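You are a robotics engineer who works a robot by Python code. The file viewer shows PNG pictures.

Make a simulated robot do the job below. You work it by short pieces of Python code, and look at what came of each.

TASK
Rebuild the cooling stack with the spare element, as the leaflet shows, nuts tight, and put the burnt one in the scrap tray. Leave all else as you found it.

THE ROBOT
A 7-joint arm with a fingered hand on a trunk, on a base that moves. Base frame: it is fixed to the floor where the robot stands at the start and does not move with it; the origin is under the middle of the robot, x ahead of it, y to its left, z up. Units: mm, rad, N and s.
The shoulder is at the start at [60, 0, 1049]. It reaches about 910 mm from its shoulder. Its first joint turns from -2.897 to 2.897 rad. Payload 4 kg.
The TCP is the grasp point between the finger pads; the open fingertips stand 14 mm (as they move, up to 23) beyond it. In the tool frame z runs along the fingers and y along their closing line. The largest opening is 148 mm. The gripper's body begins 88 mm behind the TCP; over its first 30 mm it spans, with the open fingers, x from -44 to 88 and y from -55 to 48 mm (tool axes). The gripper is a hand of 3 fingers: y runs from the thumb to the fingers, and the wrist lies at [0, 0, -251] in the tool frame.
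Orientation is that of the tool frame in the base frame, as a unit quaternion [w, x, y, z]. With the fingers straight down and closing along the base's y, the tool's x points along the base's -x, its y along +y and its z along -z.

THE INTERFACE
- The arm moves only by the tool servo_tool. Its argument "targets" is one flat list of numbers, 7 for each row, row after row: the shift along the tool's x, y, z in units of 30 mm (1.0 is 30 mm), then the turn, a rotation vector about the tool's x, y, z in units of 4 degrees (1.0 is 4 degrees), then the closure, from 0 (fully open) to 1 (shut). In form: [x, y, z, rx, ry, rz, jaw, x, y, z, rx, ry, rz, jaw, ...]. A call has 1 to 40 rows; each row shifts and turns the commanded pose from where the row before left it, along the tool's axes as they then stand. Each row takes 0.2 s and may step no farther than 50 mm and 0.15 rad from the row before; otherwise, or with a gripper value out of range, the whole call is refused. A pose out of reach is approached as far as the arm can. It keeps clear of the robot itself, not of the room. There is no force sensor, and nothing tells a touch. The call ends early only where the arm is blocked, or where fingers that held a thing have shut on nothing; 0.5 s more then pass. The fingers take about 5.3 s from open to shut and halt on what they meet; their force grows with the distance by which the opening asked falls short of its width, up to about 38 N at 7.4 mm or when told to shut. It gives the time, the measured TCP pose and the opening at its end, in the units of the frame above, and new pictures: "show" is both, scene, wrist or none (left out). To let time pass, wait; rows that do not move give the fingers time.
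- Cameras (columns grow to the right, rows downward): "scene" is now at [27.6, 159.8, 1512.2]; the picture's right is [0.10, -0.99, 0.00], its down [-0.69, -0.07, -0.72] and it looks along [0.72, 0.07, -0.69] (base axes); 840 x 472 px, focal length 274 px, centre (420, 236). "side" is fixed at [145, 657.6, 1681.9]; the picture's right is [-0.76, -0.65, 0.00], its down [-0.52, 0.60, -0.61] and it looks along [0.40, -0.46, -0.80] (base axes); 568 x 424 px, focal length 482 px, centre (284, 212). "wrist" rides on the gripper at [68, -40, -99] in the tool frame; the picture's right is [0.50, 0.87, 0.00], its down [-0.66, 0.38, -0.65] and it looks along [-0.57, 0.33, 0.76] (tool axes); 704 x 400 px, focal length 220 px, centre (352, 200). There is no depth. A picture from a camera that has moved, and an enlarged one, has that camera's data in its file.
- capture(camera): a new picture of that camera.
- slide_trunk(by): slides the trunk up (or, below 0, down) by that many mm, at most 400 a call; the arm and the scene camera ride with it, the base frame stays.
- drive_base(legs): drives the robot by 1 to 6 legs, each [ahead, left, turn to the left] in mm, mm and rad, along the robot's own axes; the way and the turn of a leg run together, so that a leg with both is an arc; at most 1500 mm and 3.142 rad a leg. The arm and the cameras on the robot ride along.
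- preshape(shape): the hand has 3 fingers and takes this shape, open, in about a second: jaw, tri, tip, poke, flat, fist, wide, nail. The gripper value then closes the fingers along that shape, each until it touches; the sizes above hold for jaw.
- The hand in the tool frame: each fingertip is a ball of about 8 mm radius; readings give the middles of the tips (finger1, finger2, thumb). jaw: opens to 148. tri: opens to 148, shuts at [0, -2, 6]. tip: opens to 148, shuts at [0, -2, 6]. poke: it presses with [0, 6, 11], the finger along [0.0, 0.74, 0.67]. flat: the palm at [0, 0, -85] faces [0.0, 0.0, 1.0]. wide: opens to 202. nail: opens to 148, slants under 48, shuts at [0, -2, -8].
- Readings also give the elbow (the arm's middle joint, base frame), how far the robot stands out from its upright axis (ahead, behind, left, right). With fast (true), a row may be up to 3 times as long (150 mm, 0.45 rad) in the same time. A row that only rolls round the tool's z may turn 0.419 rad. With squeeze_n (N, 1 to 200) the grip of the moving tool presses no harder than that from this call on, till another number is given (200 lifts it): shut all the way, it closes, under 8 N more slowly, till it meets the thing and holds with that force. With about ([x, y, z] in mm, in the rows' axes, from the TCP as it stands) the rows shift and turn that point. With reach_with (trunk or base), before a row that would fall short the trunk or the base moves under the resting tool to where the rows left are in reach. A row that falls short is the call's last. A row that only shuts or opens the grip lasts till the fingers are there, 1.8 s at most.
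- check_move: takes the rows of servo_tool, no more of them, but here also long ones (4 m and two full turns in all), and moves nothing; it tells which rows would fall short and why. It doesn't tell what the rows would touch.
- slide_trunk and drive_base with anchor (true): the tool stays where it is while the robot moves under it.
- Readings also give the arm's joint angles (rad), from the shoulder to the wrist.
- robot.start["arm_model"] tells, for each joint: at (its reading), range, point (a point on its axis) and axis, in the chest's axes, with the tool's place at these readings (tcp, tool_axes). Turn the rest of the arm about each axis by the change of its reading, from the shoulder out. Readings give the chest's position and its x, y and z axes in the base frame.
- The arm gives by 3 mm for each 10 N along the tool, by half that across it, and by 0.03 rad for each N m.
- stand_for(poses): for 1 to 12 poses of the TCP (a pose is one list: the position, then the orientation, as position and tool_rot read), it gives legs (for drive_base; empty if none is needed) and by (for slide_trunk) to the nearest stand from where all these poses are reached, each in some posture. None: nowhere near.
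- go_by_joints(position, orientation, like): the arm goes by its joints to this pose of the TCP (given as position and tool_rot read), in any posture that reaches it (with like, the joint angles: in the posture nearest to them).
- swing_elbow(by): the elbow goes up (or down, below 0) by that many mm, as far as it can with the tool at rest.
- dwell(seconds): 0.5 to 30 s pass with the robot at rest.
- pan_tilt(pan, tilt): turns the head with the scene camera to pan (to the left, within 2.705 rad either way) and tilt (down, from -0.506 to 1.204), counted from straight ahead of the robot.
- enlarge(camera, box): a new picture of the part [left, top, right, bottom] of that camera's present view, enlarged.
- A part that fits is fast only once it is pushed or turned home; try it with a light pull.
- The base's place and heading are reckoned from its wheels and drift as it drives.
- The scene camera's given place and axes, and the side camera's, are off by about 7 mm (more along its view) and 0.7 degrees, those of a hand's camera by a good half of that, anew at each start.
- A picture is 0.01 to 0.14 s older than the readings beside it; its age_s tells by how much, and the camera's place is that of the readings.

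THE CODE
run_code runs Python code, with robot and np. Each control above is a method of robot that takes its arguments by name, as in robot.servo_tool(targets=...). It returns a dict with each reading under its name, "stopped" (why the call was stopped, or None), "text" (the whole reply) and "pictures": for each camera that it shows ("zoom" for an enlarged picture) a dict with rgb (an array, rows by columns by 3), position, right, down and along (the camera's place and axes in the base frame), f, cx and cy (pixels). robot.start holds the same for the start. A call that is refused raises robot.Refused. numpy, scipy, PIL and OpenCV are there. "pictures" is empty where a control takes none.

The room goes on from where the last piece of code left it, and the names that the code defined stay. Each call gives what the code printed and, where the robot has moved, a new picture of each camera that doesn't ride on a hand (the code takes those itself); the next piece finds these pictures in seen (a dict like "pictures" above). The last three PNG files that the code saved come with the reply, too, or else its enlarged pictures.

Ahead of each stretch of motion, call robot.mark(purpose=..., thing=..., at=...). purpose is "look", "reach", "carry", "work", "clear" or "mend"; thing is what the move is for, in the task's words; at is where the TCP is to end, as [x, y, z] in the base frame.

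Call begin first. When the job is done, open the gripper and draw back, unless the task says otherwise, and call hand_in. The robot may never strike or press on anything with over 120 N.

Request:
begin()

```text
The code runs in /workdir/runs/start0.
time_s: 0.0
position: [423.9, -131.6, 1093.8]
tool_rot: [0.0, 0.0, 1.0, -0.001]
grip_width: 148.0
shape: jaw
fingertips: [[70.4, 40.3, 5.2], [-70.8, 41.2, 6.1], [-0.1, -82.2, 5.9]]
joint angles: [0.326, 0.079, -0.023, 1.717, 0.002, 1.346, -1.92]
elbow: [119.5, -18.6, 1384.2]
trunk travel left (down, up): [-484.0, 106.0]
robot x, y, heading: [-3.9, -4.6, -0.006]
stands out: [506.0, 285.0, 335.0, 261.0]
chest position: [0.3, -0.4, 1049.1]
chest axes: [[1.0, 0.0, 0.0], [0.0, 1.0, 0.0], [0.0, 0.0, 1.0]]
head pan, tilt: [0.101, 0.766]
at 0 s; pictures: scene, side
```

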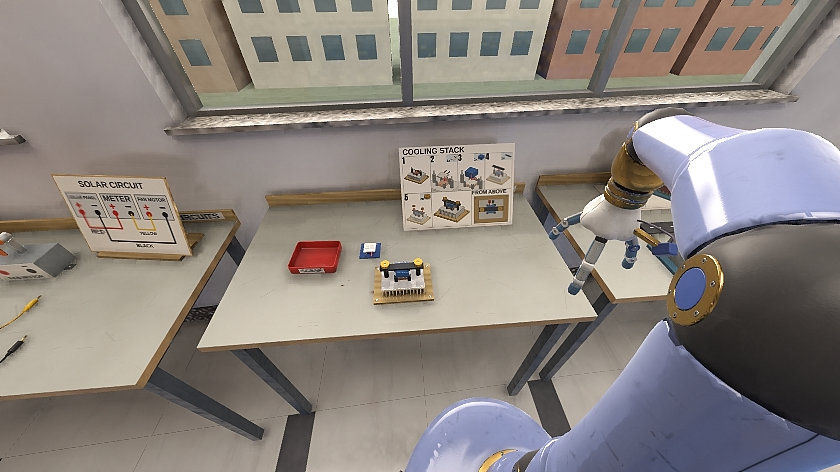

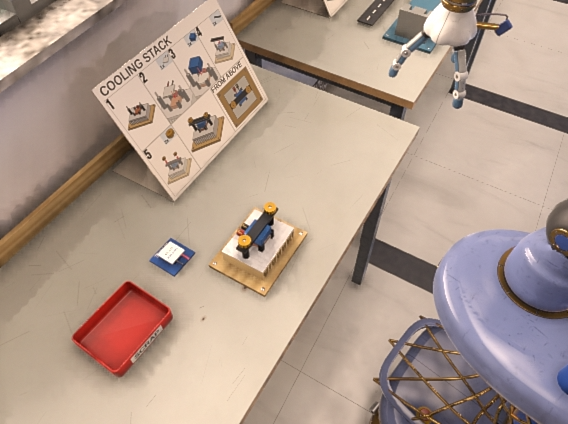

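```python
from PIL import Image
import json
def save(p,name): Image.fromarray(p['rgb']).save(name)
def zoom(cam,box,name):
    r=robot.enlarge(camera=cam,box=box)
    p=r['pictures']['zoom']; save(p,name); return p
z1=zoom('scene',[392,136,524,236],'a.png')
z2=zoom('scene',[350,232,450,312],'b.png')
z3=zoom('side',[200,190,320,300],'c.png')
print({k:v for k,v in z1.items() if k!='rgb'}, z1['rgb'].shape)
print(robot.start.keys()); print(robot.start['arm_model'])
```

```text
{'position': array([  27.6,  159.8, 1512.2]), 'right': array([ 0.1008, -0.9949,  0.    ]), 'down': array([-0.6904, -0.07  , -0.72  ]), 'along': array([ 0.7163,  0.0726, -0.694 ]), 'f': 1290.7, 'cx': 240.6, 'cy': 472.0, 'age_s': 0.032} (472, 840, 3)
dict_keys(['stopped', 'text', 'time_s', 'position', 'tool_rot', 'grip_width', 'shape', 'fingertips', 'joint angles', 'elbow', 'trunk travel left (down, up)', 'robot x, y, heading', 'stands out', 'chest position', 'chest axes', 'head pan, tilt', 'pictures', 'arm_model'])
{'at': [0.32725, 0.07924, -0.02199, 1.7174, 0.00192, 1.34495, -1.92056], 'range': [[-2.86234, 2.86234], [-1.46608, 2.05949], [-2.56563, 2.56563], [0.03491, 2.56563], [-2.86234, 2.86234], [-2.00713, 2.00713], [-3.00197, 3.00197]], 'point': [[60.0, 0.0, -161.7], [60.0, 0.0, 0.2], [67.5, -2.6, 100.9], [119.4, -21.1, 332.9], [221.8, -58.3, 345.3], [423.2, -131.7, 296.0], [423.2, -131.7, 226.0]], 'axis': [[0.0, 0.0, -1.0], [0.3214, 0.9469, 0.0], [0.0749, -0.0255, 0.9969], [0.3421, 0.9397, -0.0017], [0.9157, -0.3337, -0.2239], [0.3425, 0.9395, 0.0002], [0.0001, 0.0001, -1.0]], 'slides': [False, False, False, False, False, False, False], 'tcp': [423.2, -131.7, 45.4], 'tool_axes': [[-1.0, -0.0002, -0.0001], [-0.0002, 1.0, 0.0001], [0.0001, 0.0001, -1.0]]}
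at 0 s; pictures: a.png, b.png, c.png
```

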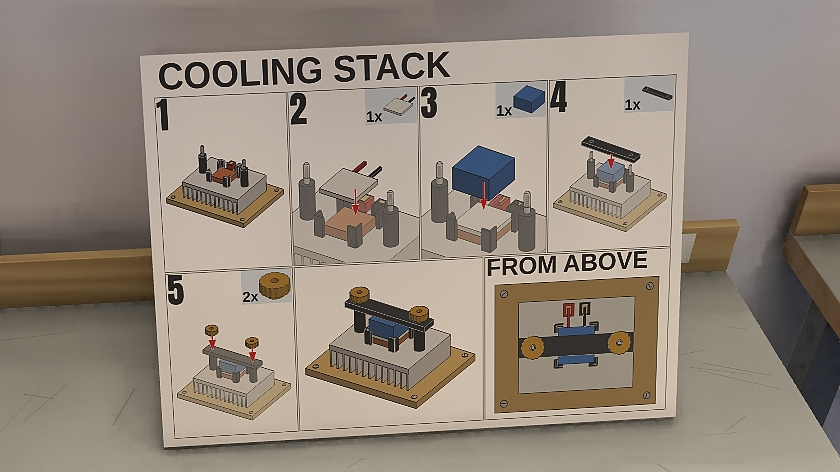

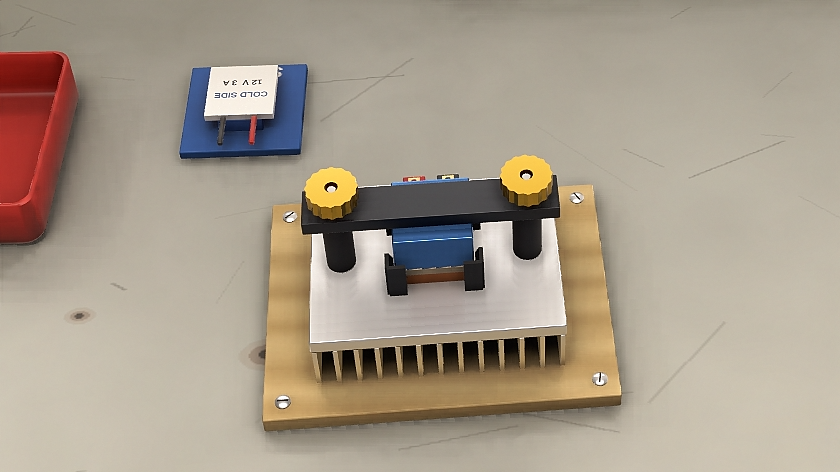

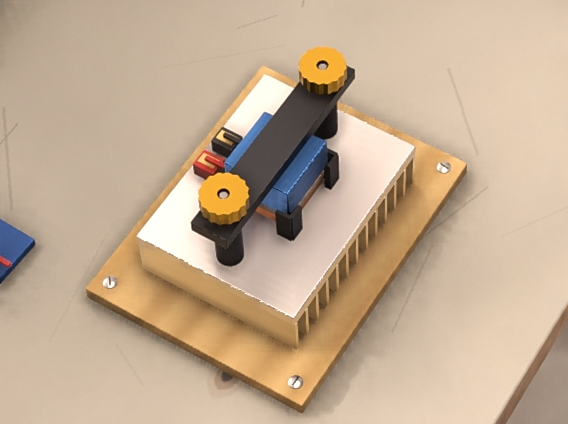

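```python
a=zoom('scene',[398,152,464,196],'a.png')
b=zoom('scene',[456,150,520,194],'b.png')
c=zoom('scene',[428,186,516,230],'c.png')
```

```text
at 0 s; pictures: a.png, b.png, c.png
```

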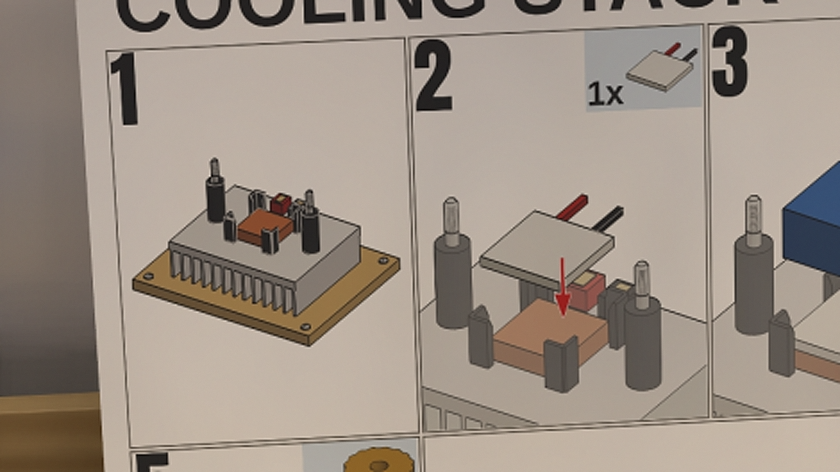

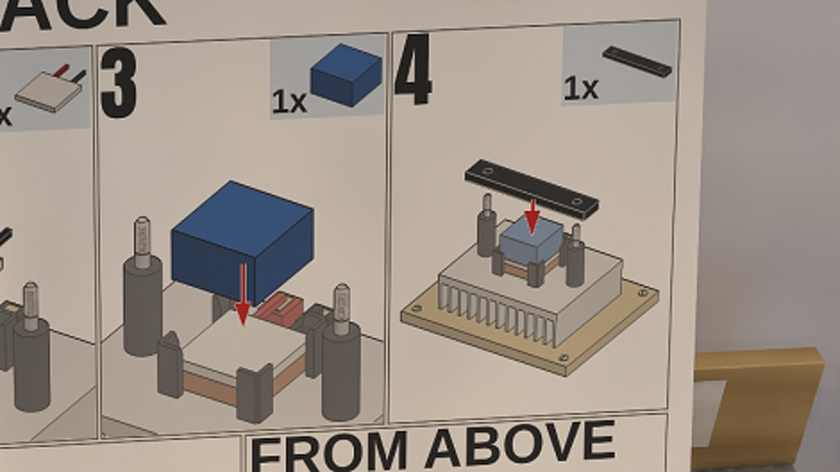

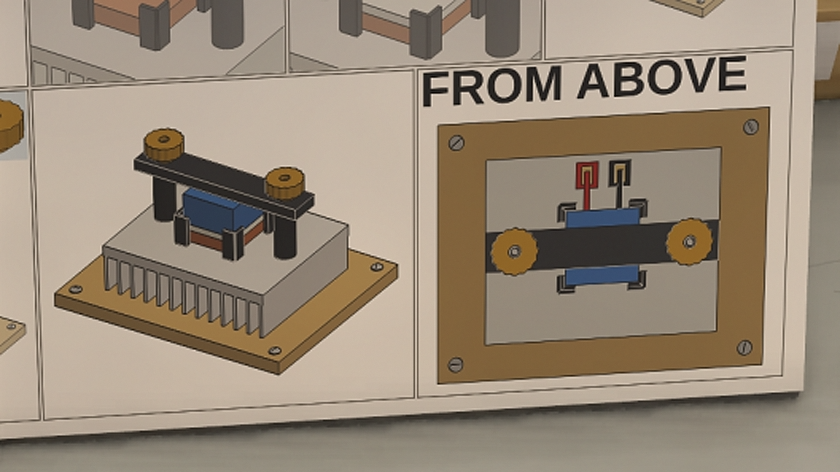

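```python
z4=zoom('side',[137,230,207,284],'a.png')
z5=zoom('scene',[280,225,390,285],'b.png')
z6=zoom('side',[220,196,300,266],'c.png')
for p in (z2,z3,z4,z5,z6): print({k:v for k,v in p.items() if k!='rgb'})
```

```text
{'position': array([  27.6,  159.8, 1512.2]), 'right': array([ 0.1008, -0.9949,  0.    ]), 'down': array([-0.6904, -0.07  , -0.72  ]), 'along': array([ 0.7163,  0.0726, -0.694 ]), 'f': 1613.4, 'cx': 538.0, 'cy': 23.6, 'age_s': 0.032}
{'position': array([ 145. ,  657.6, 1681.9]), 'right': array([-0.7569, -0.6535,  0.    ]), 'down': array([-0.5202,  0.6025, -0.6053]), 'along': array([ 0.3955, -0.4581, -0.796 ]), 'f': 1857.8, 'cx': 376.5, 'cy': 84.8, 'age_s': 0.039}
{'position': array([ 145. ,  657.6, 1681.9]), 'right': array([-0.7569, -0.6535,  0.    ]), 'down': array([-0.5202,  0.6025, -0.6053]), 'along': array([ 0.3955, -0.4581, -0.796 ]), 'f': 3784.4, 'cx': 1163.4, 'cy': -141.3, 'age_s': 0.039}
{'position': array([  27.6,  159.8, 1512.2]), 'right': array([ 0.1008, -0.9949,  0.    ]), 'down': array([-0.6904, -0.07  , -0.72  ]), 'along': array([ 0.7163,  0.0726, -0.694 ]), 'f': 2088.2, 'cx': 1069.1, 'cy': 90.9, 'age_s': 0.032}
{'position': array([ 145. ,  657.6, 1681.9]), 'right': array([-0.7569, -0.6535,  0.    ]), 'down': array([-0.5202,  0.6025, -0.6053]), 'along': array([ 0.3955, -0.4581, -0.796 ]), 'f': 2919.4, 'cx': 429.4, 'cy': 96.9, 'age_s': 0.039}
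at 0 s; pictures: a.png, b.png, c.png
```

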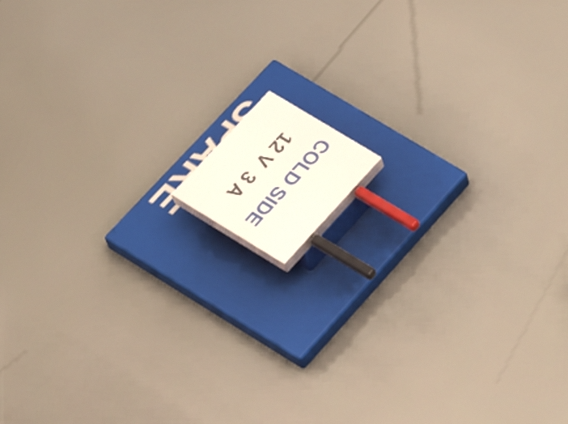

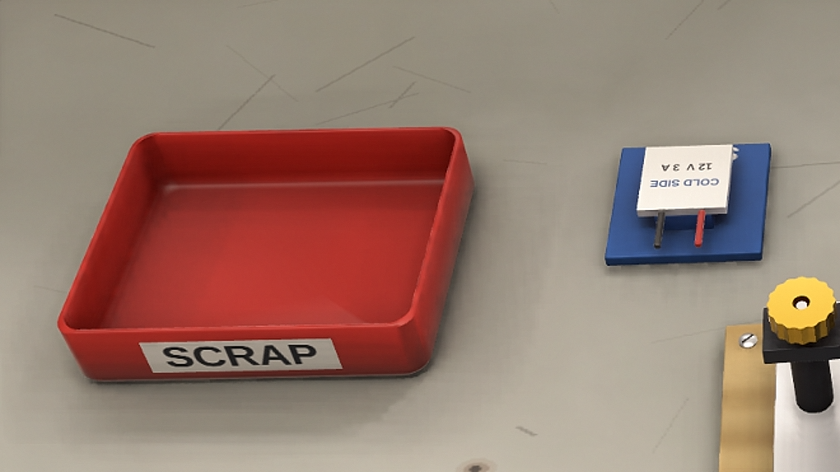

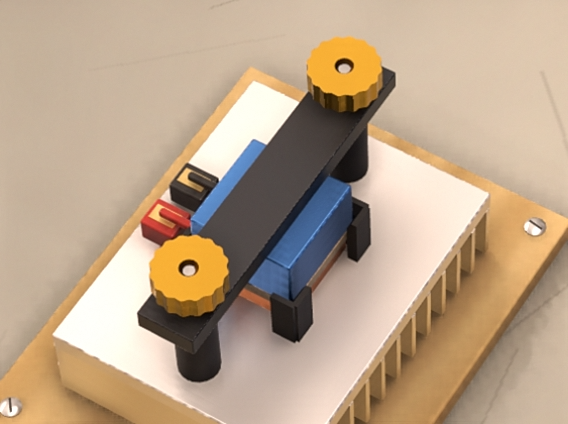

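```python
def ray(p,u,v):
    d=p['along']+p['right']*(u-p['cx'])/p['f']+p['down']*(v-p['cy'])/p['f']
    return np.array(p['position'],float), d/np.linalg.norm(d)
def tri(*obs):
    A=np.zeros((3,3));b=np.zeros(3);rs=[]
    for p,u,v in obs:
        o,d=ray(p,u,v);M=np.eye(3)-np.outer(d,d);A+=M;b+=M@o;rs.append((o,M))
    x=np.linalg.solve(A,b)
    return x,[round(float(np.linalg.norm(M@(x-o))),1) for o,M in rs]
def atz(p,u,v,z):
    o,d=ray(p,u,v);return o+d*(z-o[2])/d[2]
def proj(p,X):
    r=np.array(X,float)-p['position'];z=r@p['along']
    return np.array([p['cx']+p['f']*(r@p['right'])/z,p['cy']+p['f']*(r@p['down'])/z]).T
np.set_printoptions(precision=1,suppress=True)
pts={
'nutL':[(z2,331,187.5),(z3,223.5,194)],
'nutR':[(z2,526,175),(z3,322.5,66)],
'scrNL':[(z2,282.5,402),(z3,295.5,382)],
'scrNR':[(z2,600,379),(z3,444,167.5)],
'scrFL':[(z2,290,217),(z3,110,282.5)],
'sinkNL':[(z2,309.5,344),(z3,296,318)],
'sinkNR':[(z2,566.5,325),(z3,415,147)],
'boardNL':[(z2,263,422),(z3,302,404)],
'boardNR':[(z2,621.5,395),(z3,467,162)],
'spNL':[(z5,637,209),(z4,285,266)],
'spNR':[(z5,727,207),(z4,383,160)],
'spFR':[(z5,733,145),(z4,271,91)],
'spFL':[(z5,646,147),(z4,172,195)],
'padNL':[(z5,605,259),(z4,303,361)],
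'padNR':[(z5,763,255),(z4,468,176)],
'padFR':[(z5,771,143),(z4,275,60)],
'padFL':[(z5,622,148),(z4,106,240)],
}
P={}
for k,o in pts.items():
    P[k],e=tri(*o);print(k,P[k],e)
print(robot.start['pictures'].keys())
w=robot.capture(camera='wrist')['pictures']['wrist'];save(w,'a.png');print({k:v for k,v in w.items() if k!='rgb'})
```

```text
nutL [541.7 313.3 897.9] [5.8, 5.8]
nutR [560.7 217.8 895.5] [5.0, 5.0]
scrNL [477.1 333.6 804.5] [7.1, 7.1]
scrNR [508.6 173.7 800.2] [5.8, 5.8]
scrFL [595.1 355.2 805.5] [6.5, 6.5]
sinkNL [489.1 318.8 839.5] [6.5, 6.5]
sinkNR [515.7 192.4 834.5] [5.4, 5.4]
boardNL [465.5 340.9 804. ] [7.7, 7.7]
boardNR [501.  161.9 799.4] [6.2, 6.2]
spNL [655.2 418.3 818.1] [6.0, 6.0]
spNR [661.6 378.4 816.6] [5.8, 5.8]
spFR [700.5 383.9 817.6] [6.2, 6.2]
spFL [694.2 423.7 818.7] [6.3, 6.3]
padNL [637.7 430.6 803.1] [6.7, 6.7]
padNR [650.4 361.  798.8] [6.2, 6.2]
padFR [718.  371.1 802.1] [5.8, 5.8]
padFL [706.2 440.6 804. ] [6.2, 6.2]
dict_keys(['scene', 'wrist', 'side'])
{'position': array([ 354.3, -170.6, 1194.5]), 'right': array([-0.5,  0.9,  0. ]), 'down': array([0.7, 0.4, 0.7]), 'along': array([ 0.6,  0.3, -0.8]), 'f': 219.6, 'cx': 352.0, 'cy': 200.0, 'age_s': 0.024}
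at 0 s; pictures: a.png
```

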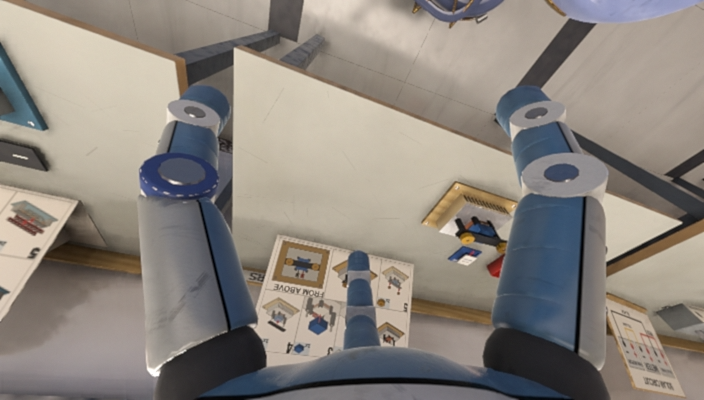

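```python
np.set_printoptions(precision=3,suppress=True)
h1=zoom('side',[380,0,520,115],'a.png')
h2=zoom('scene',[540,190,690,300],'b.png')
h3=zoom('wrist',[410,170,530,280],'c.png')
s0=robot.start['pictures']['scene']; d0=robot.start['pictures']['side']
for uv in [(197,347),(596,317),(268,205),(522,192)]: print(atz(s0,*uv,795))
for uv in [(418,126),(240,424)]: print(atz(d0,*uv,795))
print(robot.start['text'])
```

```text
[284.975 781.862 795.   ]
[ 483.498 -305.318  795.   ]
[892.531 901.673 795.   ]
[1100.56  -196.438  795.   ]
[ 503.229 -305.715  795.   ]
[341.873 546.182 795.   ]
time_s: 0.0
position: [423.9, -131.6, 1093.8]
tool_rot: [0.0, 0.0, 1.0, -0.001]
grip_width: 148.0
shape: jaw
fingertips: [[70.4, 40.3, 5.2], [-70.8, 41.2, 6.1], [-0.1, -82.2, 5.9]]
joint angles: [0.326, 0.079, -0.023, 1.717, 0.002, 1.346, -1.92]
elbow: [119.5, -18.6, 1384.2]
trunk travel left (down, up): [-484.0, 106.0]
robot x, y, heading: [-3.9, -4.6, -0.006]
stands out: [506.0, 285.0, 335.0, 261.0]
chest position: [0.3, -0.4, 1049.1]
chest axes: [[1.0, 0.0, 0.0], [0.0, 1.0, 0.0], [0.0, 0.0, 1.0]]
head pan, tilt: [0.101, 0.766]
at 0 s; pictures: a.png, b.png, c.png
```

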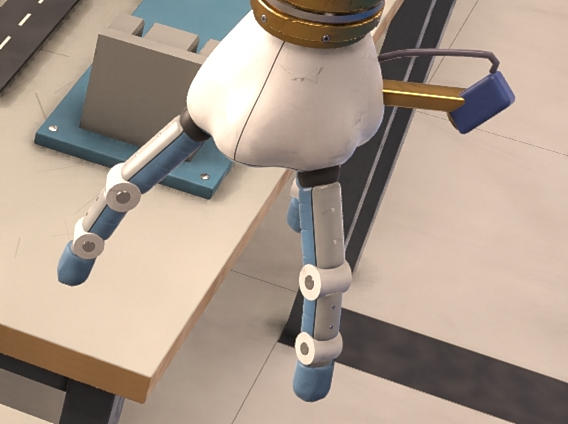

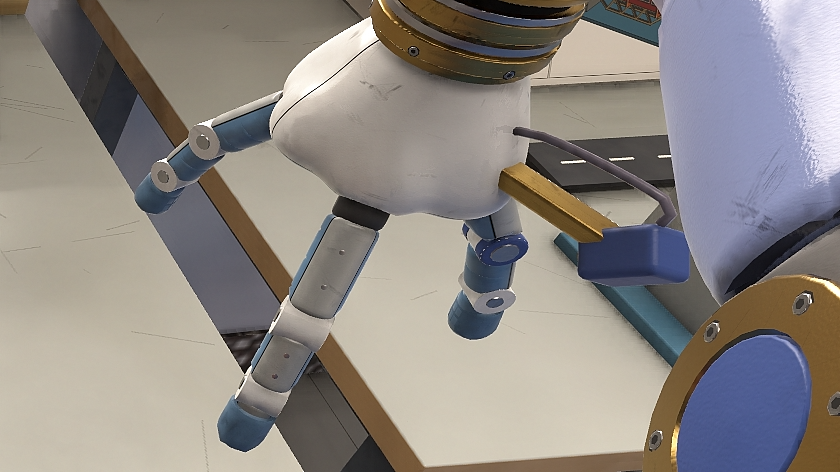

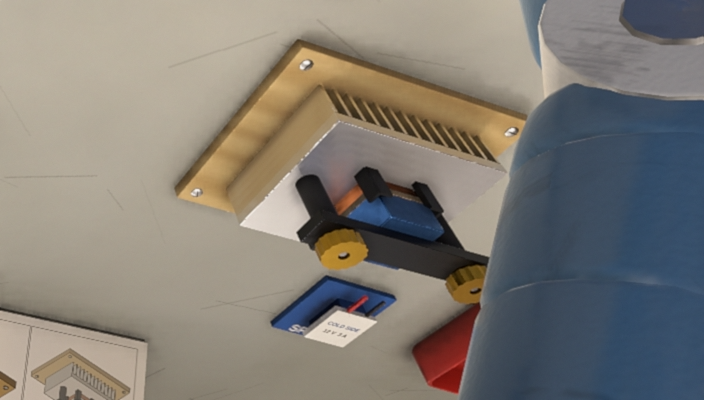

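```python
from scipy.spatial.transform import Rotation as Ro, Slerp
R0=np.array([[-1,0,0],[0,1,0],[0,0,-1.]])
def Ryaw(deg): return Ro.from_euler('z',deg,degrees=True).as_matrix()@R0
def q2R(q): return Ro.from_quat([q[1],q[2],q[3],q[0]]).as_matrix()
def R2q(R):
    q=Ro.from_matrix(R).as_quat(); return [float(q[3]),float(q[0]),float(q[1]),float(q[2])]
for a,b in [((58,327),(122,372)),((412,322),(174,314)),((460,126),(128,280)),((138,132),(71,338))]:
    print(tri((z5,*a),(d0,*b)))
poses=[[552,265,890]+R2q(Ryaw(-80)),[678,400,820]+R2q(Ryaw(-170)),[625,540,815]+R2q(Ryaw(-80)),[600,40,810]+R2q(Ryaw(-80))]
r=robot.stand_for(poses=poses);print(r['text'])
# extra start-pose pictures for calibration
z7=zoom('scene',[345,232,445,312],'b.png')
h4=zoom('side',[370,210,568,424],'a.png')
```

```text
(array([538.259, 627.26 , 848.634]), [5.3, 5.3])
(array([564.17 , 491.622, 832.45 ]), [1.9, 1.9])
(array([681.824, 505.419, 836.614]), [6.3, 6.3])
(array([661.933, 649.544, 838.867]), [7.1, 7.1])
legs: [[150.0, 225.0, 0.0]]
by: 0.0
at 0 s; pictures: scene, side, b.png, a.png
```

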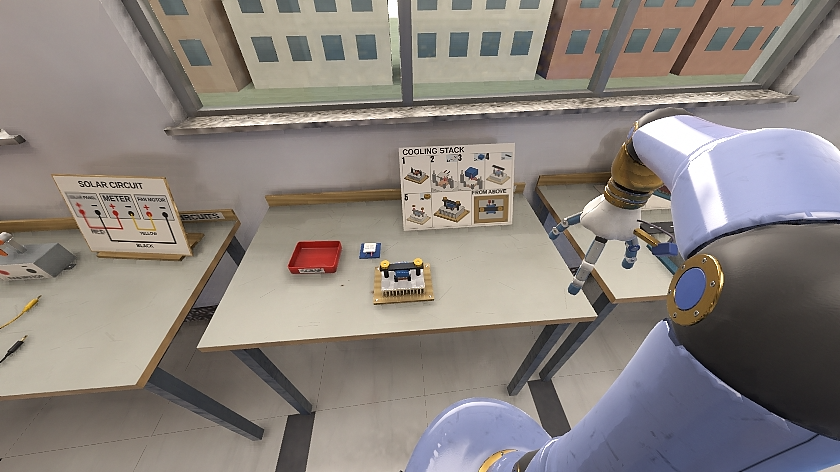

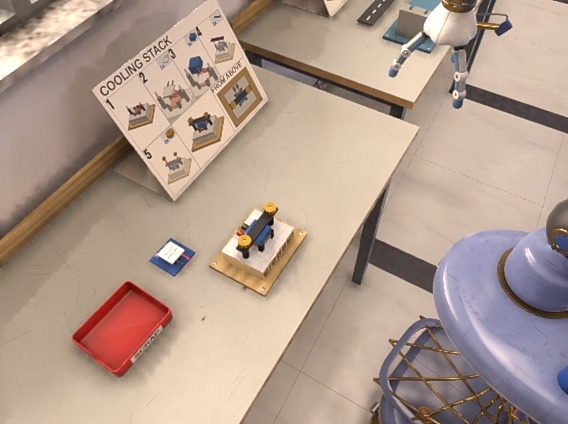

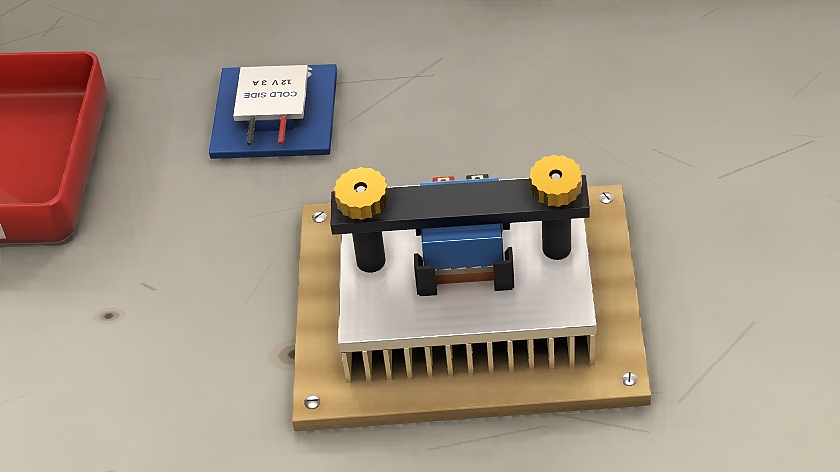

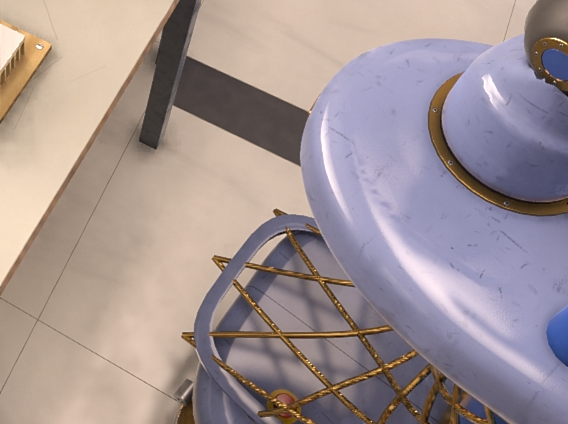

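```python
robot.mark(purpose='reach',thing='cooling stack',at=[513,148,1094])
r=robot.drive_base(legs=[[90,280,0]]);print(r['text'])
last=r
def campic(c): return robot.capture(camera=c)['pictures'][c]
def zoomat(cam,X,half,name=None,base=None):
    b=base or campic(cam); u,v=proj(b,X); H,W=b['rgb'].shape[:2]
    hw=half; hh=half*H/W
    u=min(max(u,hw),W-hw); v=min(max(v,hh),H-hh)
    p=robot.enlarge(camera=cam,box=[int(round(u-hw)),int(round(v-hh)),int(round(u+hw)),int(round(v+hh))])['pictures']['zoom']
    p['cam']=cam; p['tp']=np.array(last['position']); p['tR']=q2R(last['tool_rot'])
    if name: save(p,name)
    return p
S1=zoomat('scene',[550,265,850],70,'a.png')
W1=zoomat('wrist',[550,265,850],110,'b.png')
print({k:v for k,v in W1.items() if k!='rgb'})
```

```text
time_s: 2.3
position: [512.2, 145.2, 1095.1]
tool_rot: [-0.001, 0.003, 1.0, 0.0]
grip_width: 148.0
shape: jaw
fingertips: [[70.4, 40.3, 5.2], [-70.8, 41.2, 6.1], [-0.1, -82.2, 5.9]]
joint angles: [0.326, 0.079, -0.023, 1.717, 0.002, 1.346, -1.92]
elbow: [206.9, 256.9, 1383.5]
trunk travel left (down, up): [-484.0, 106.0]
robot x, y, heading: [87.2, 277.8, -0.009]
stands out: [506.0, 325.0, 335.0, 299.0]
chest position: [89.9, 279.9, 1049.7]
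chest axes: [[1.0, -0.0057, 0.0], [0.0057, 1.0, -0.0002], [0.0, 0.0002, 1.0]]
head pan, tilt: [0.101, 0.766]
{'position': array([ 444.3,  105.9, 1194.1]), 'right': array([-0.494,  0.869, -0.   ]), 'down': array([0.657, 0.374, 0.655]), 'along': array([ 0.569,  0.323, -0.756]), 'f': 702.8, 'cx': 188.8, 'cy': 380.8, 'age_s': 0.038, 'cam': 'wrist', 'tp': array([ 512.2,  145.2, 1095.1]), 'tR': array([[-1.   ,  0.006, -0.002],
       [ 0.006,  1.   ,  0.   ],
       [ 0.002, -0.   , -1.   ]])}
at 2 s; pictures: scene, side, a.png, b.png
```

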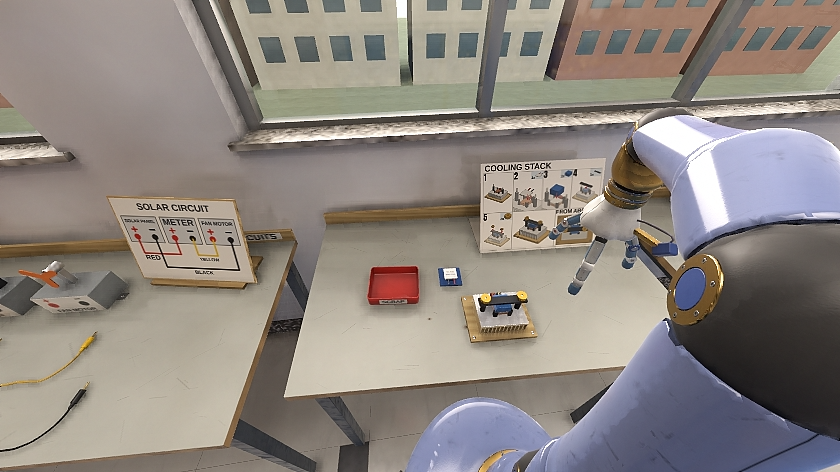

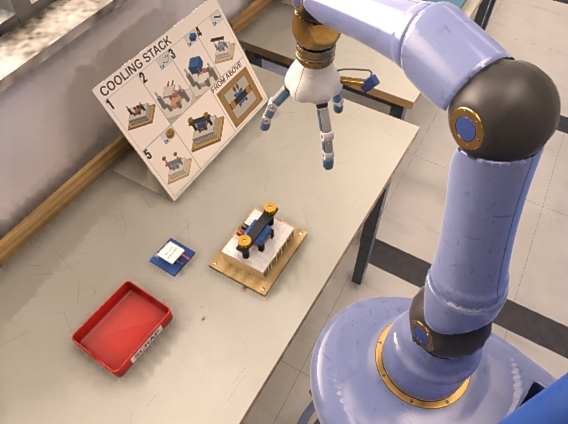

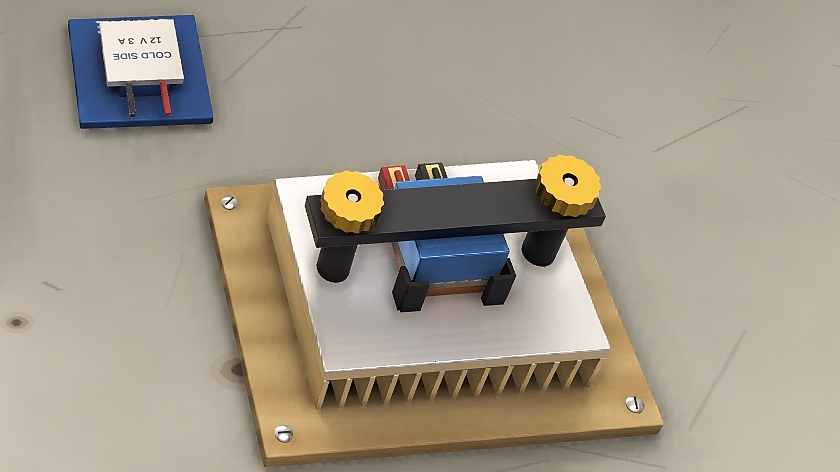

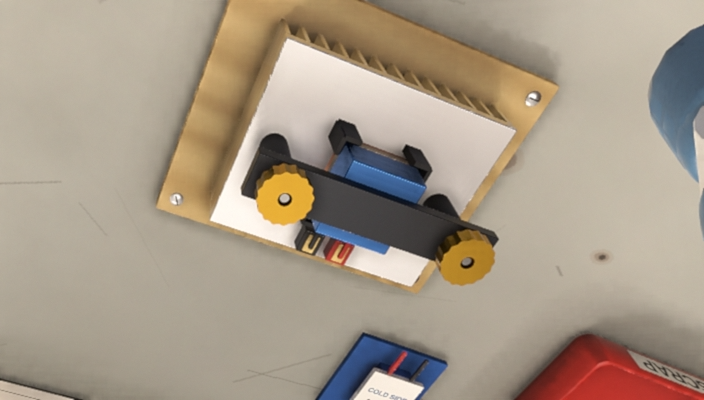

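```python
class St: pass
C=St(); C.p=np.array([513.2,148.3,1094.5]); C.p=np.array(last['position'],float); C.R=q2R(last['tool_rot']); C.g=0.0; C.yaw=0.0
C.R=Ryaw(0)
LOG=[]
def gof(w): return float(np.clip(1-w/148.,0,1))
def mkrows(poses):
    p,R=C.p.copy(),C.R.copy(); rows=[]
    for (p2,R2,g) in poses:
        d=R.T@(np.array(p2)-p)/30.; rv=np.degrees(Ro.from_matrix(R.T@R2).as_rotvec())/4.
        d[np.abs(d)<1e-9]=0; rv[np.abs(rv)<1e-9]=0
        rows+= [float(x) for x in (*d,*rv,g)]; p,R=np.array(p2,float),R2
    return rows
def yawof(R):
    M=R@R0.T; return np.degrees(np.arctan2(M[1,0]-M[0,1],M[0,0]+M[1,1]))
def report(r):
    R=q2R(r['tool_rot'])
    print('t',r['time_s'],'pos',r['position'],'cmd',np.round(C.p,1),'yaw %.1f'%yawof(R),'z',np.round(R[:,2],3),'w',r['grip_width'],'j7',r['joint angles'][6],'tips',r['fingertips'],'stop',r['stopped'])
def send(poses,quiet=False,**kw):
    global last
    r=robot.servo_tool(targets=mkrows(poses),**kw)
    C.p,C.R,C.g=np.array(poses[-1][0],float),poses[-1][1],poses[-1][2]
    last=r; LOG.append((C.p.copy(),C.R.copy(),C.g,r))
    if not quiet or r['stopped']: report(r)
    return r
def seg(p0,y0,g0,p1,y1,g1,step=40,dyaw=8.4,n=None):
    p0=np.array(p0,float);p1=np.array(p1,float)
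    n=n or max(1,int(np.ceil(max(np.linalg.norm(p1-p0)/step,abs(y1-y0)/dyaw)-1e-9)))
    return [(p0+(p1-p0)*i/n,Ryaw(y0+(y1-y0)*i/n),g0+(g1-g0)*i/n) for i in range(1,n+1)]
def go(p=None,yaw=None,g=None,step=40,dyaw=8.4,n=None,**kw):
    p=C.p if p is None else p; yaw=C.yaw if yaw is None else yaw; g=C.g if g is None else g
    r=send(seg(C.p,C.yaw,C.g,p,yaw,g,step,dyaw,n),**kw); C.yaw=yaw; return r
W1b=zoomat('wrist',[600,330,830],150,'c.png')
robot.mark(purpose='reach',thing='right nut',at=[560,218,897])
try:
    r=go([548,205,1045],-87,0.25,dyaw=15)
except robot.Refused as e:
    print('refused',e); r=go([548,205,1045],-87,0.25)
W2=zoomat('wrist',[555,250,860],150,'a.png'); save(campic('wrist'),'b.png')
```

```text
refused row 1 steps farther than a row can; nothing moved
t 4.9 pos [547.6, 203.2, 1043.6] cmd [ 548.  205. 1045.] yaw -87.5 z [-0.004 -0.002 -1.   ] w 103.9 j7 -0.232 tips [[52.0, 30.0, 6.5], [-51.7, 29.7, 5.7], [-0.4, -61.5, 5.9]] stop None
at 5 s; pictures: scene, side, c.png, a.png, b.png
```

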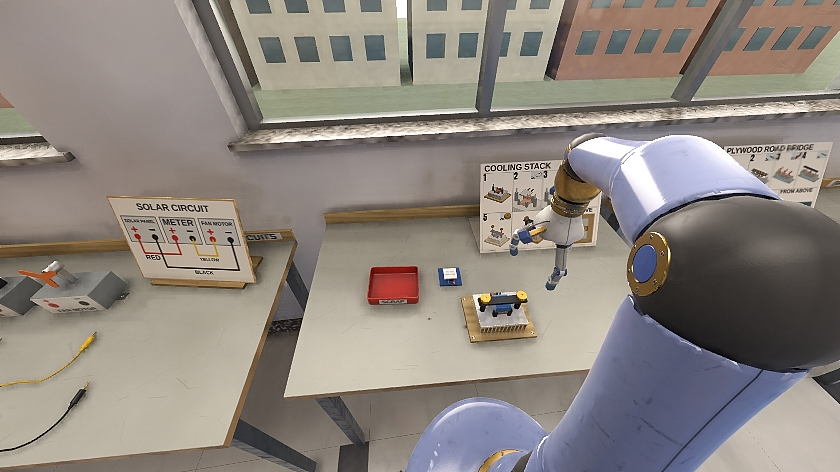

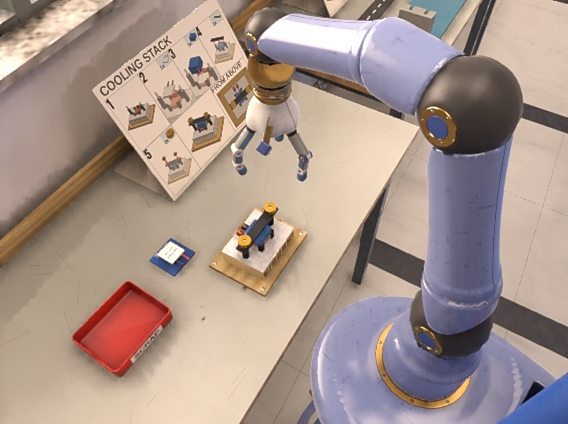

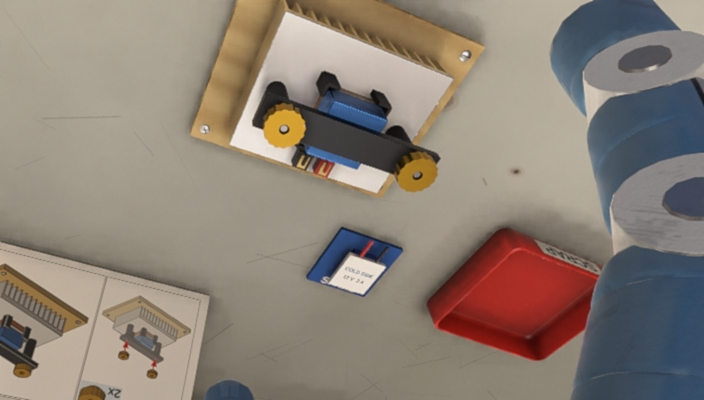

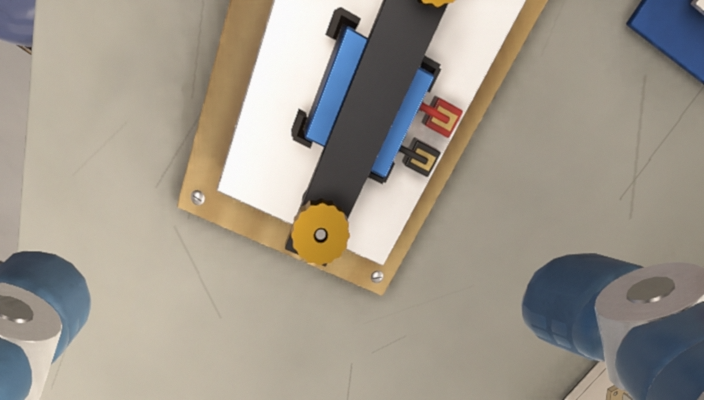

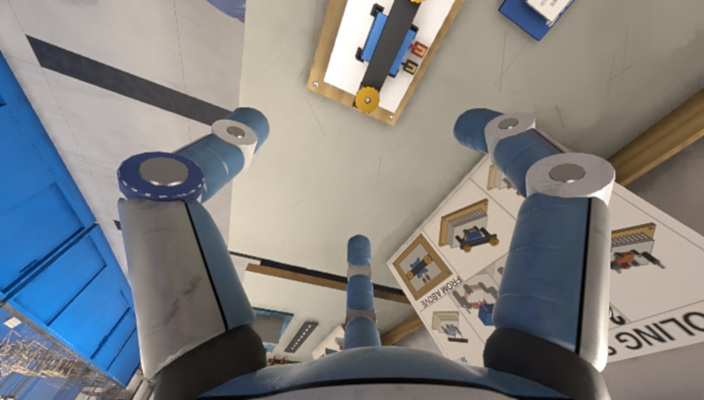

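```python
W2f=campic('wrist')
r=go([560,222,990],-171,0.48)
W3=zoomat('wrist',[555,250,860],150,'a.png'); W3f=campic('wrist'); save(W3f,'b.png')
print(tri((W1,285,199),(W2,321,234.5)))
```

```text
t 7.3 pos [560.4, 221.7, 988.5] cmd [560. 222. 990.] yaw -171.6 z [-0.002  0.002 -1.   ] w 76.6 j7 1.241 tips [[40.4, 23.2, 6.2], [-39.5, 22.7, 6.1], [-0.3, -46.8, 6.0]] stop None
(array([555.534, 217.558, 893.922]), [3.5, 3.5])
at 7 s; pictures: scene, side, a.png, b.png
```

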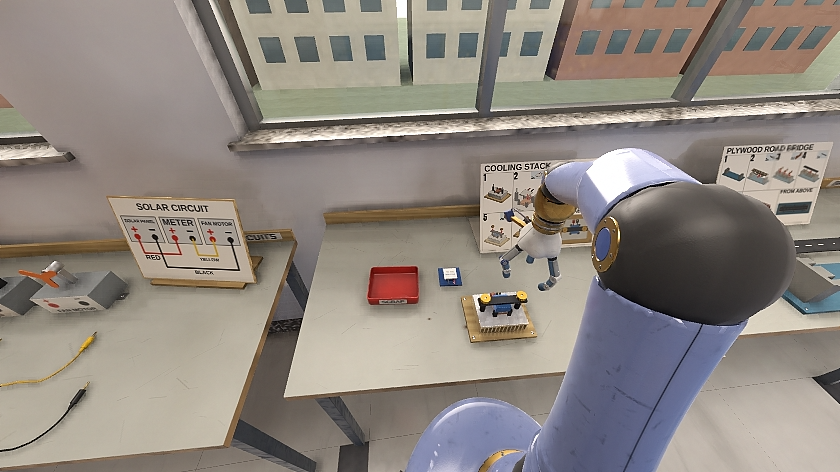

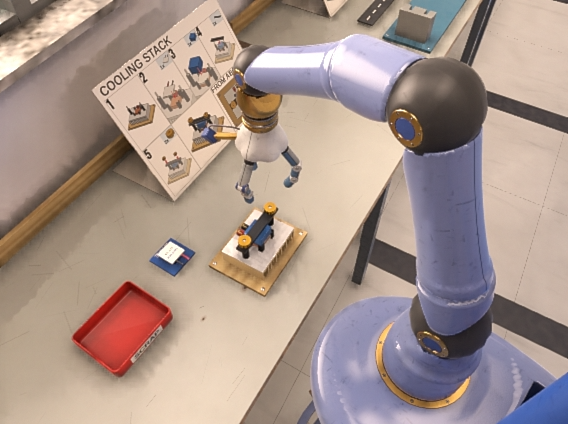

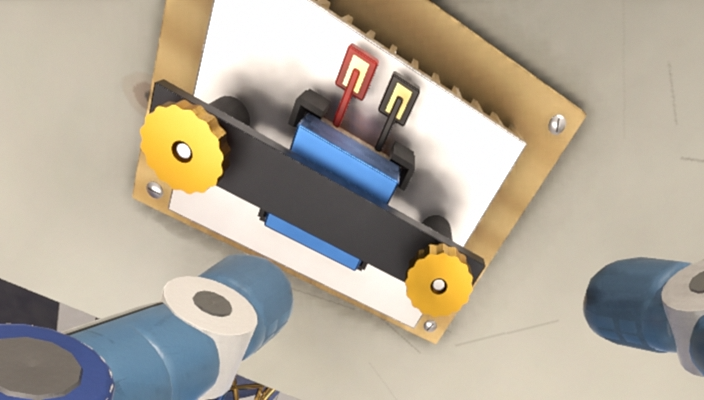

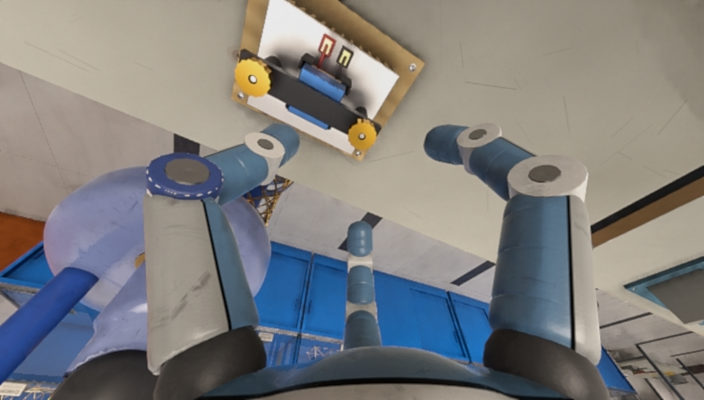

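```python
r=go([559,220,940],-255,0.68)
W4=zoomat('wrist',[555,240,860],170,'a.png'); W4f=campic('wrist')
S4=zoomat('scene',[555,240,910],70,'b.png')
D4=zoomat('side',[555,240,910],70,'c.png')
```

```text
t 9.8 pos [559.8, 219.9, 939.6] cmd [559. 220. 940.] yaw 104.5 z [ 0.003  0.    -1.   ] w 47.2 j7 2.597 tips [[26.9, 16.2, 6.2], [-26.9, 16.2, 6.3], [0.4, -30.7, 6.1]] stop None
at 10 s; pictures: scene, side, a.png, b.png, c.png
```

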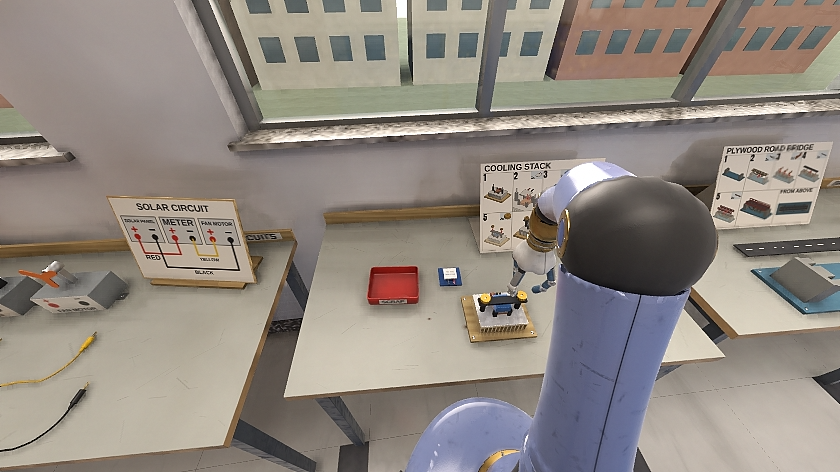

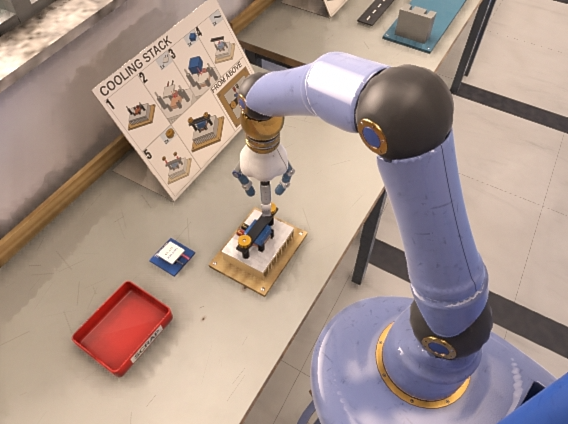

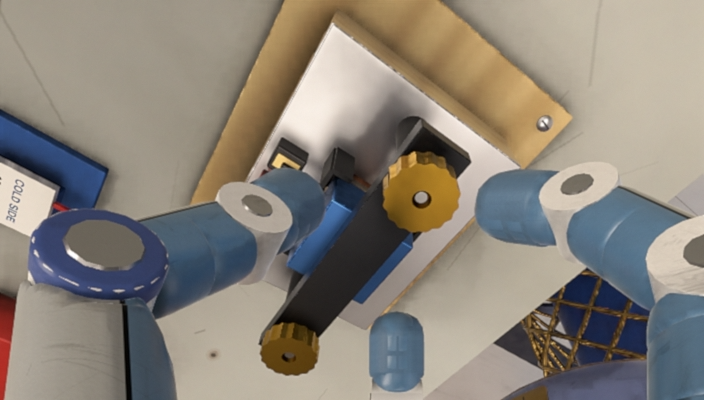

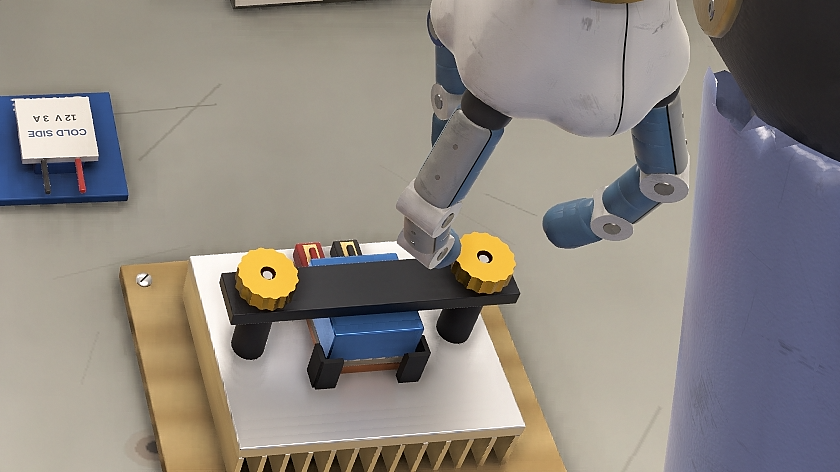

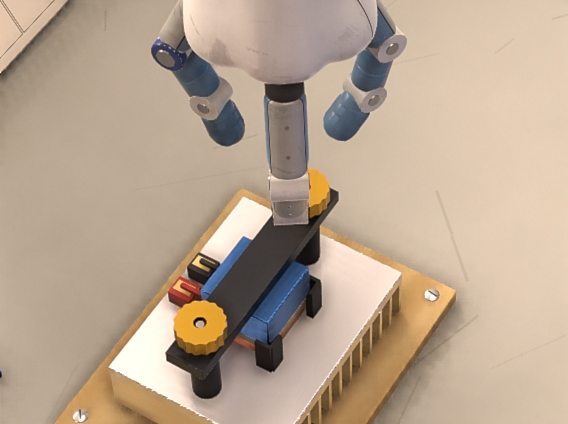

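```python
from scipy.optimize import least_squares
z3['cam']='side'; z4['cam']='side'; z6['cam']='side'
OBS=[
(W1,dict(sinkNR=(287,37.5),sinkNL=(517,130),sinkFR=(211,221),sinkFL=(414,286),boardNL=(558.5,85),boardFR=(157,207),scrNL=(533,99),scrFR=(177,199),nutR=(284.5,199),nutL=(467,262))),
(W2,dict(nutR=(321,234.5),scrNR=(198,197.5),scrFR=(377,276),sinkNR=(218.5,189),sinkFR=(384,265),boardNR=(179,207),boardFR=(383,295))),
(W3,dict(nutL=(181.5,150),nutR=(439,285.5),scrNL=(155,189.5),scrNR=(431,325),scrFR=(557,123.5),sinkFR=(525.5,143),sinkNL=(169.5,210),boardFR=(586,116),boardNR=(438,344),boardNL=(134,198))),
(W4,dict(nutR=(421.5,198),nutL=(289.5,356),scrNR=(544.5,123),sinkFR=(332,23),boardNR=(572,121),sinkNL=(365,329))),
(S1,dict(nutL=(353.5,196),nutR=(569.5,180),scrFL=(229,202.5),scrNL=(284,433.5),scrNR=(635,404.5),sinkFL=(275,179),sinkFR=(535,160.5),sinkNL=(325,372),sinkNR=(610,348.5),boardFL=(204,188),boardNL=(264,459),boardNR=(664,426),spNL=(105,81),spNR=(184,79),spFR=(173.5,19),spFL=(100,20.5))),
(z3,dict(nutL=(223.5,194),nutR=(322.5,66),scrNL=(295.5,382),scrNR=(444,167.5),scrFL=(110,282.5),sinkNL=(296,318),sinkNR=(415,147),boardNL=(302,404),boardNR=(467,162),sinkFL=(137,238),sinkFR=(266,75))),
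(z4,dict(spNL=(285,266),spNR=(383,160),spFR=(271,91),spFL=(172,195))),
]
names=['cx','cy','th','zn','zs','zb','zscr','a_n','sx','sy','bx','by','qx','qy','ex','ey','eth','ez','eh','nx','ny']
x0=np.array([551,265,.2,895,838,802,803,49,50,65,70,90,60,80,678,400,.16,817,20,0,0.])
def model(x):
    m=dict(zip(names,x)); c,s=np.cos(m['th']),np.sin(m['th'])
    L=lambda a,b,z: np.array([m['cx']+c*a-s*b,m['cy']+s*a+c*b,z])
    o={'nutL':L(m['nx'],m['ny']+m['a_n'],m['zn']),'nutR':L(m['nx'],m['ny']-m['a_n'],m['zn'])}
    c2,s2=np.cos(m['eth']),np.sin(m['eth'])
    for n,(i,j) in dict(NL=(-1,1),NR=(-1,-1),FL=(1,1),FR=(1,-1)).items():
        o['sink'+n]=L(i*m['sx'],j*m['sy'],m['zs']);o['board'+n]=L(i*m['bx'],j*m['by'],m['zb']);o['scr'+n]=L(i*m['qx'],j*m['qy'],m['zscr'])
        o['sp'+n]=np.array([m['ex']+(c2*i-s2*j)*m['eh'],m['ey']+(s2*i+c2*j)*m['eh'],m['ez']])
    return o
def corr(p,off,pn=None):
    A=np.array([p['right'],p['down'],p['along']]).T
    U,_,V=np.linalg.svd(A);A=U@V
    pos=p['position']+A@off[:3]; A=A@Ro.from_rotvec(off[3:6]).as_matrix()
    if pn is not None:
        Q=Ro.from_rotvec(pn[3:]).as_matrix(); pos=p['tp']+pn[:3]+Q@(pos-p['tp']); A=Q@A
    q=dict(p);q.update(position=pos,right=A[:,0],down=A[:,1],along=A[:,2]);return q
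def unpack(x):
    n=len(names); return x[:n],dict(wrist=x[n:n+6],scene=x[n+6:n+12],side=x[n+12:n+18]),x[n+18:].reshape(-1,6)
def res(x,show=False):
    m,off,pn=unpack(x);M=model(m);r=[];k=0
    for p,ob in OBS:
        if p['cam']=='wrist': q=corr(p,off['wrist'],pn[k]);k+=1
        else: q=corr(p,off[p['cam']])
        e={n:proj(q,M[n])-np.array(uv) for n,uv in ob.items()}
        if show: print(p['cam'],{n:list(np.round(v,1)) for n,v in e.items() if np.abs(v).max()>1.3})
        r+=[v/0.8 for v in e.values()]
    r+=[off['wrist']/np.array([3,3,4,.005,.005,.005]),off['scene']/np.array([5,5,8,.009,.009,.009]),off['side']/np.array([7,7,9,.01,.01,.01]),(pn/np.array([.6,.6,.6,.002,.002,.002])).ravel()]
    return np.concatenate(r)
def solve():
    global MM,OFF,PN,mp
    nw=sum(p['cam']=='wrist' for p,_ in OBS)
    s=least_squares(res,np.r_[x0,np.zeros(18+6*nw)],x_scale='jac',loss='soft_l1',f_scale=2)
    m,OFF,PN=unpack(s.x);MM=model(m);mp=dict(zip(names,m));sd=np.sqrt(np.diag(np.linalg.inv(s.jac.T@s.jac)))
    res(s.x,True);print({n:(round(float(v),3),round(float(e),2)) for n,v,e in zip(names,m,sd)});print(OFF,sd[len(names):len(names)+6]);print(PN);print(MM['nutR'],MM['nutL'])
solve()
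import cv2
def overlay(p,pts,name,scale=2,rad=None):
    im=cv2.resize(p['rgb'],None,fx=scale,fy=scale,interpolation=cv2.INTER_CUBIC).copy()
    for X in pts:
        u,v=proj(p,X); rr=2 if rad is None else rad*p['f']/((X-p['position'])@p['along'])*scale
        cv2.circle(im,(int(u*scale*16),int(v*scale*16)),int(rr*16),(0,255,0),1,cv2.LINE_AA,4)
    Image.fromarray(im).save(name)
def tipsW(r=None):
    r=r or last; return [np.array(r['position'])+q2R(r['tool_rot'])@np.array(t) for t in r['fingertips']]
def sph(p,X,rad,n=40):
    d=X-p['position'];D=np.linalg.norm(d);d/=D;a=np.cross(d,[0,0.1,1]);a/=np.linalg.norm(a);b=np.cross(d,a)
    return np.array([X+rad*(np.cos(t)*a+np.sin(t)*b) for t in np.linspace(0,2*np.pi,n)])
def draw(p,lines,name,scale=2,crop=None):
    im=cv2.resize(p['rgb'],None,fx=scale,fy=scale,interpolation=cv2.INTER_CUBIC).copy()
    for l in lines:
        uv=proj(p,np.array(l))*scale-0.5
        cv2.polylines(im,[np.round(uv*16).astype(np.int32)],False,(0,255,0),1,cv2.LINE_AA,4)
    if crop: im=im[int(crop[1]*scale):int(crop[3]*scale),int(crop[0]*scale):int(crop[2]*scale)]
    Image.fromarray(im).save(name)
for p,n in ((W4,'a.png'),(S4,'b.png'),(D4,'c.png')):
    q=corr(p,OFF[p['cam']]); draw(q,[sph(q,t,8) for t in tipsW()],n)
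```

```text
wrist {'sinkFL': [np.float64(-2.2), np.float64(0.0)]}
wrist {}
wrist {'boardFR': [np.float64(0.3), np.float64(-1.6)], 'boardNR': [np.float64(-1.4), np.float64(-0.3)]}
wrist {'boardNR': [np.float64(0.3), np.float64(-3.5)]}
scene {'scrNL': [np.float64(-1.5), np.float64(0.1)], 'spNL': [np.float64(1.5), np.float64(-0.2)]}
side {'sinkNL': [np.float64(-1.8), np.float64(0.1)], 'boardNL': [np.float64(0.1), np.float64(1.7)], 'sinkFL': [np.float64(0.6), np.float64(-1.9)]}
side {}
{'cx': (546.564, 0.5), 'cy': (260.076, 0.51), 'th': (0.175, 0.0), 'zn': (897.984, 3.46), 'zs': (839.094, 3.67), 'zb': (804.447, 3.8), 'zscr': (805.622, 3.8), 'a_n': (48.531, 0.29), 'sx': (50.048, 0.29), 'sy': (64.056, 0.36), 'bx': (70.253, 0.41), 'by': (90.664, 0.52), 'qx': (60.387, 0.35), 'qy': (80.832, 0.46), 'ex': (677.995, 1.96), 'ey': (395.64, 1.37), 'eth': (0.124, 0.01), 'ez': (814.488, 4.43), 'eh': (20.293, 0.15), 'nx': (-0.009, 0.17), 'ny': (-0.01, 0.17)}
{'wrist': array([-5.018,  1.797,  2.384,  0.   , -0.002, -0.004]), 'scene': array([ 0.741,  1.887,  6.723,  0.004, -0.001,  0.004]), 'side': array([  4.181,   0.887, -13.984,  -0.002,   0.006,   0.002])} [0.675 2.142 2.443 0.002 0.003 0.003]
[[-0.359  0.092 -0.026  0.     0.001 -0.   ]
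 [ 0.277  0.125  0.     0.    -0.     0.   ]
 [-0.69  -0.378 -0.267  0.001  0.001 -0.001]
 [ 0.88   0.149  0.303  0.    -0.     0.001]]
[555.01  212.275 897.984] [538.104 307.854 897.984]
at 10 s; pictures: a.png, b.png, c.png
```

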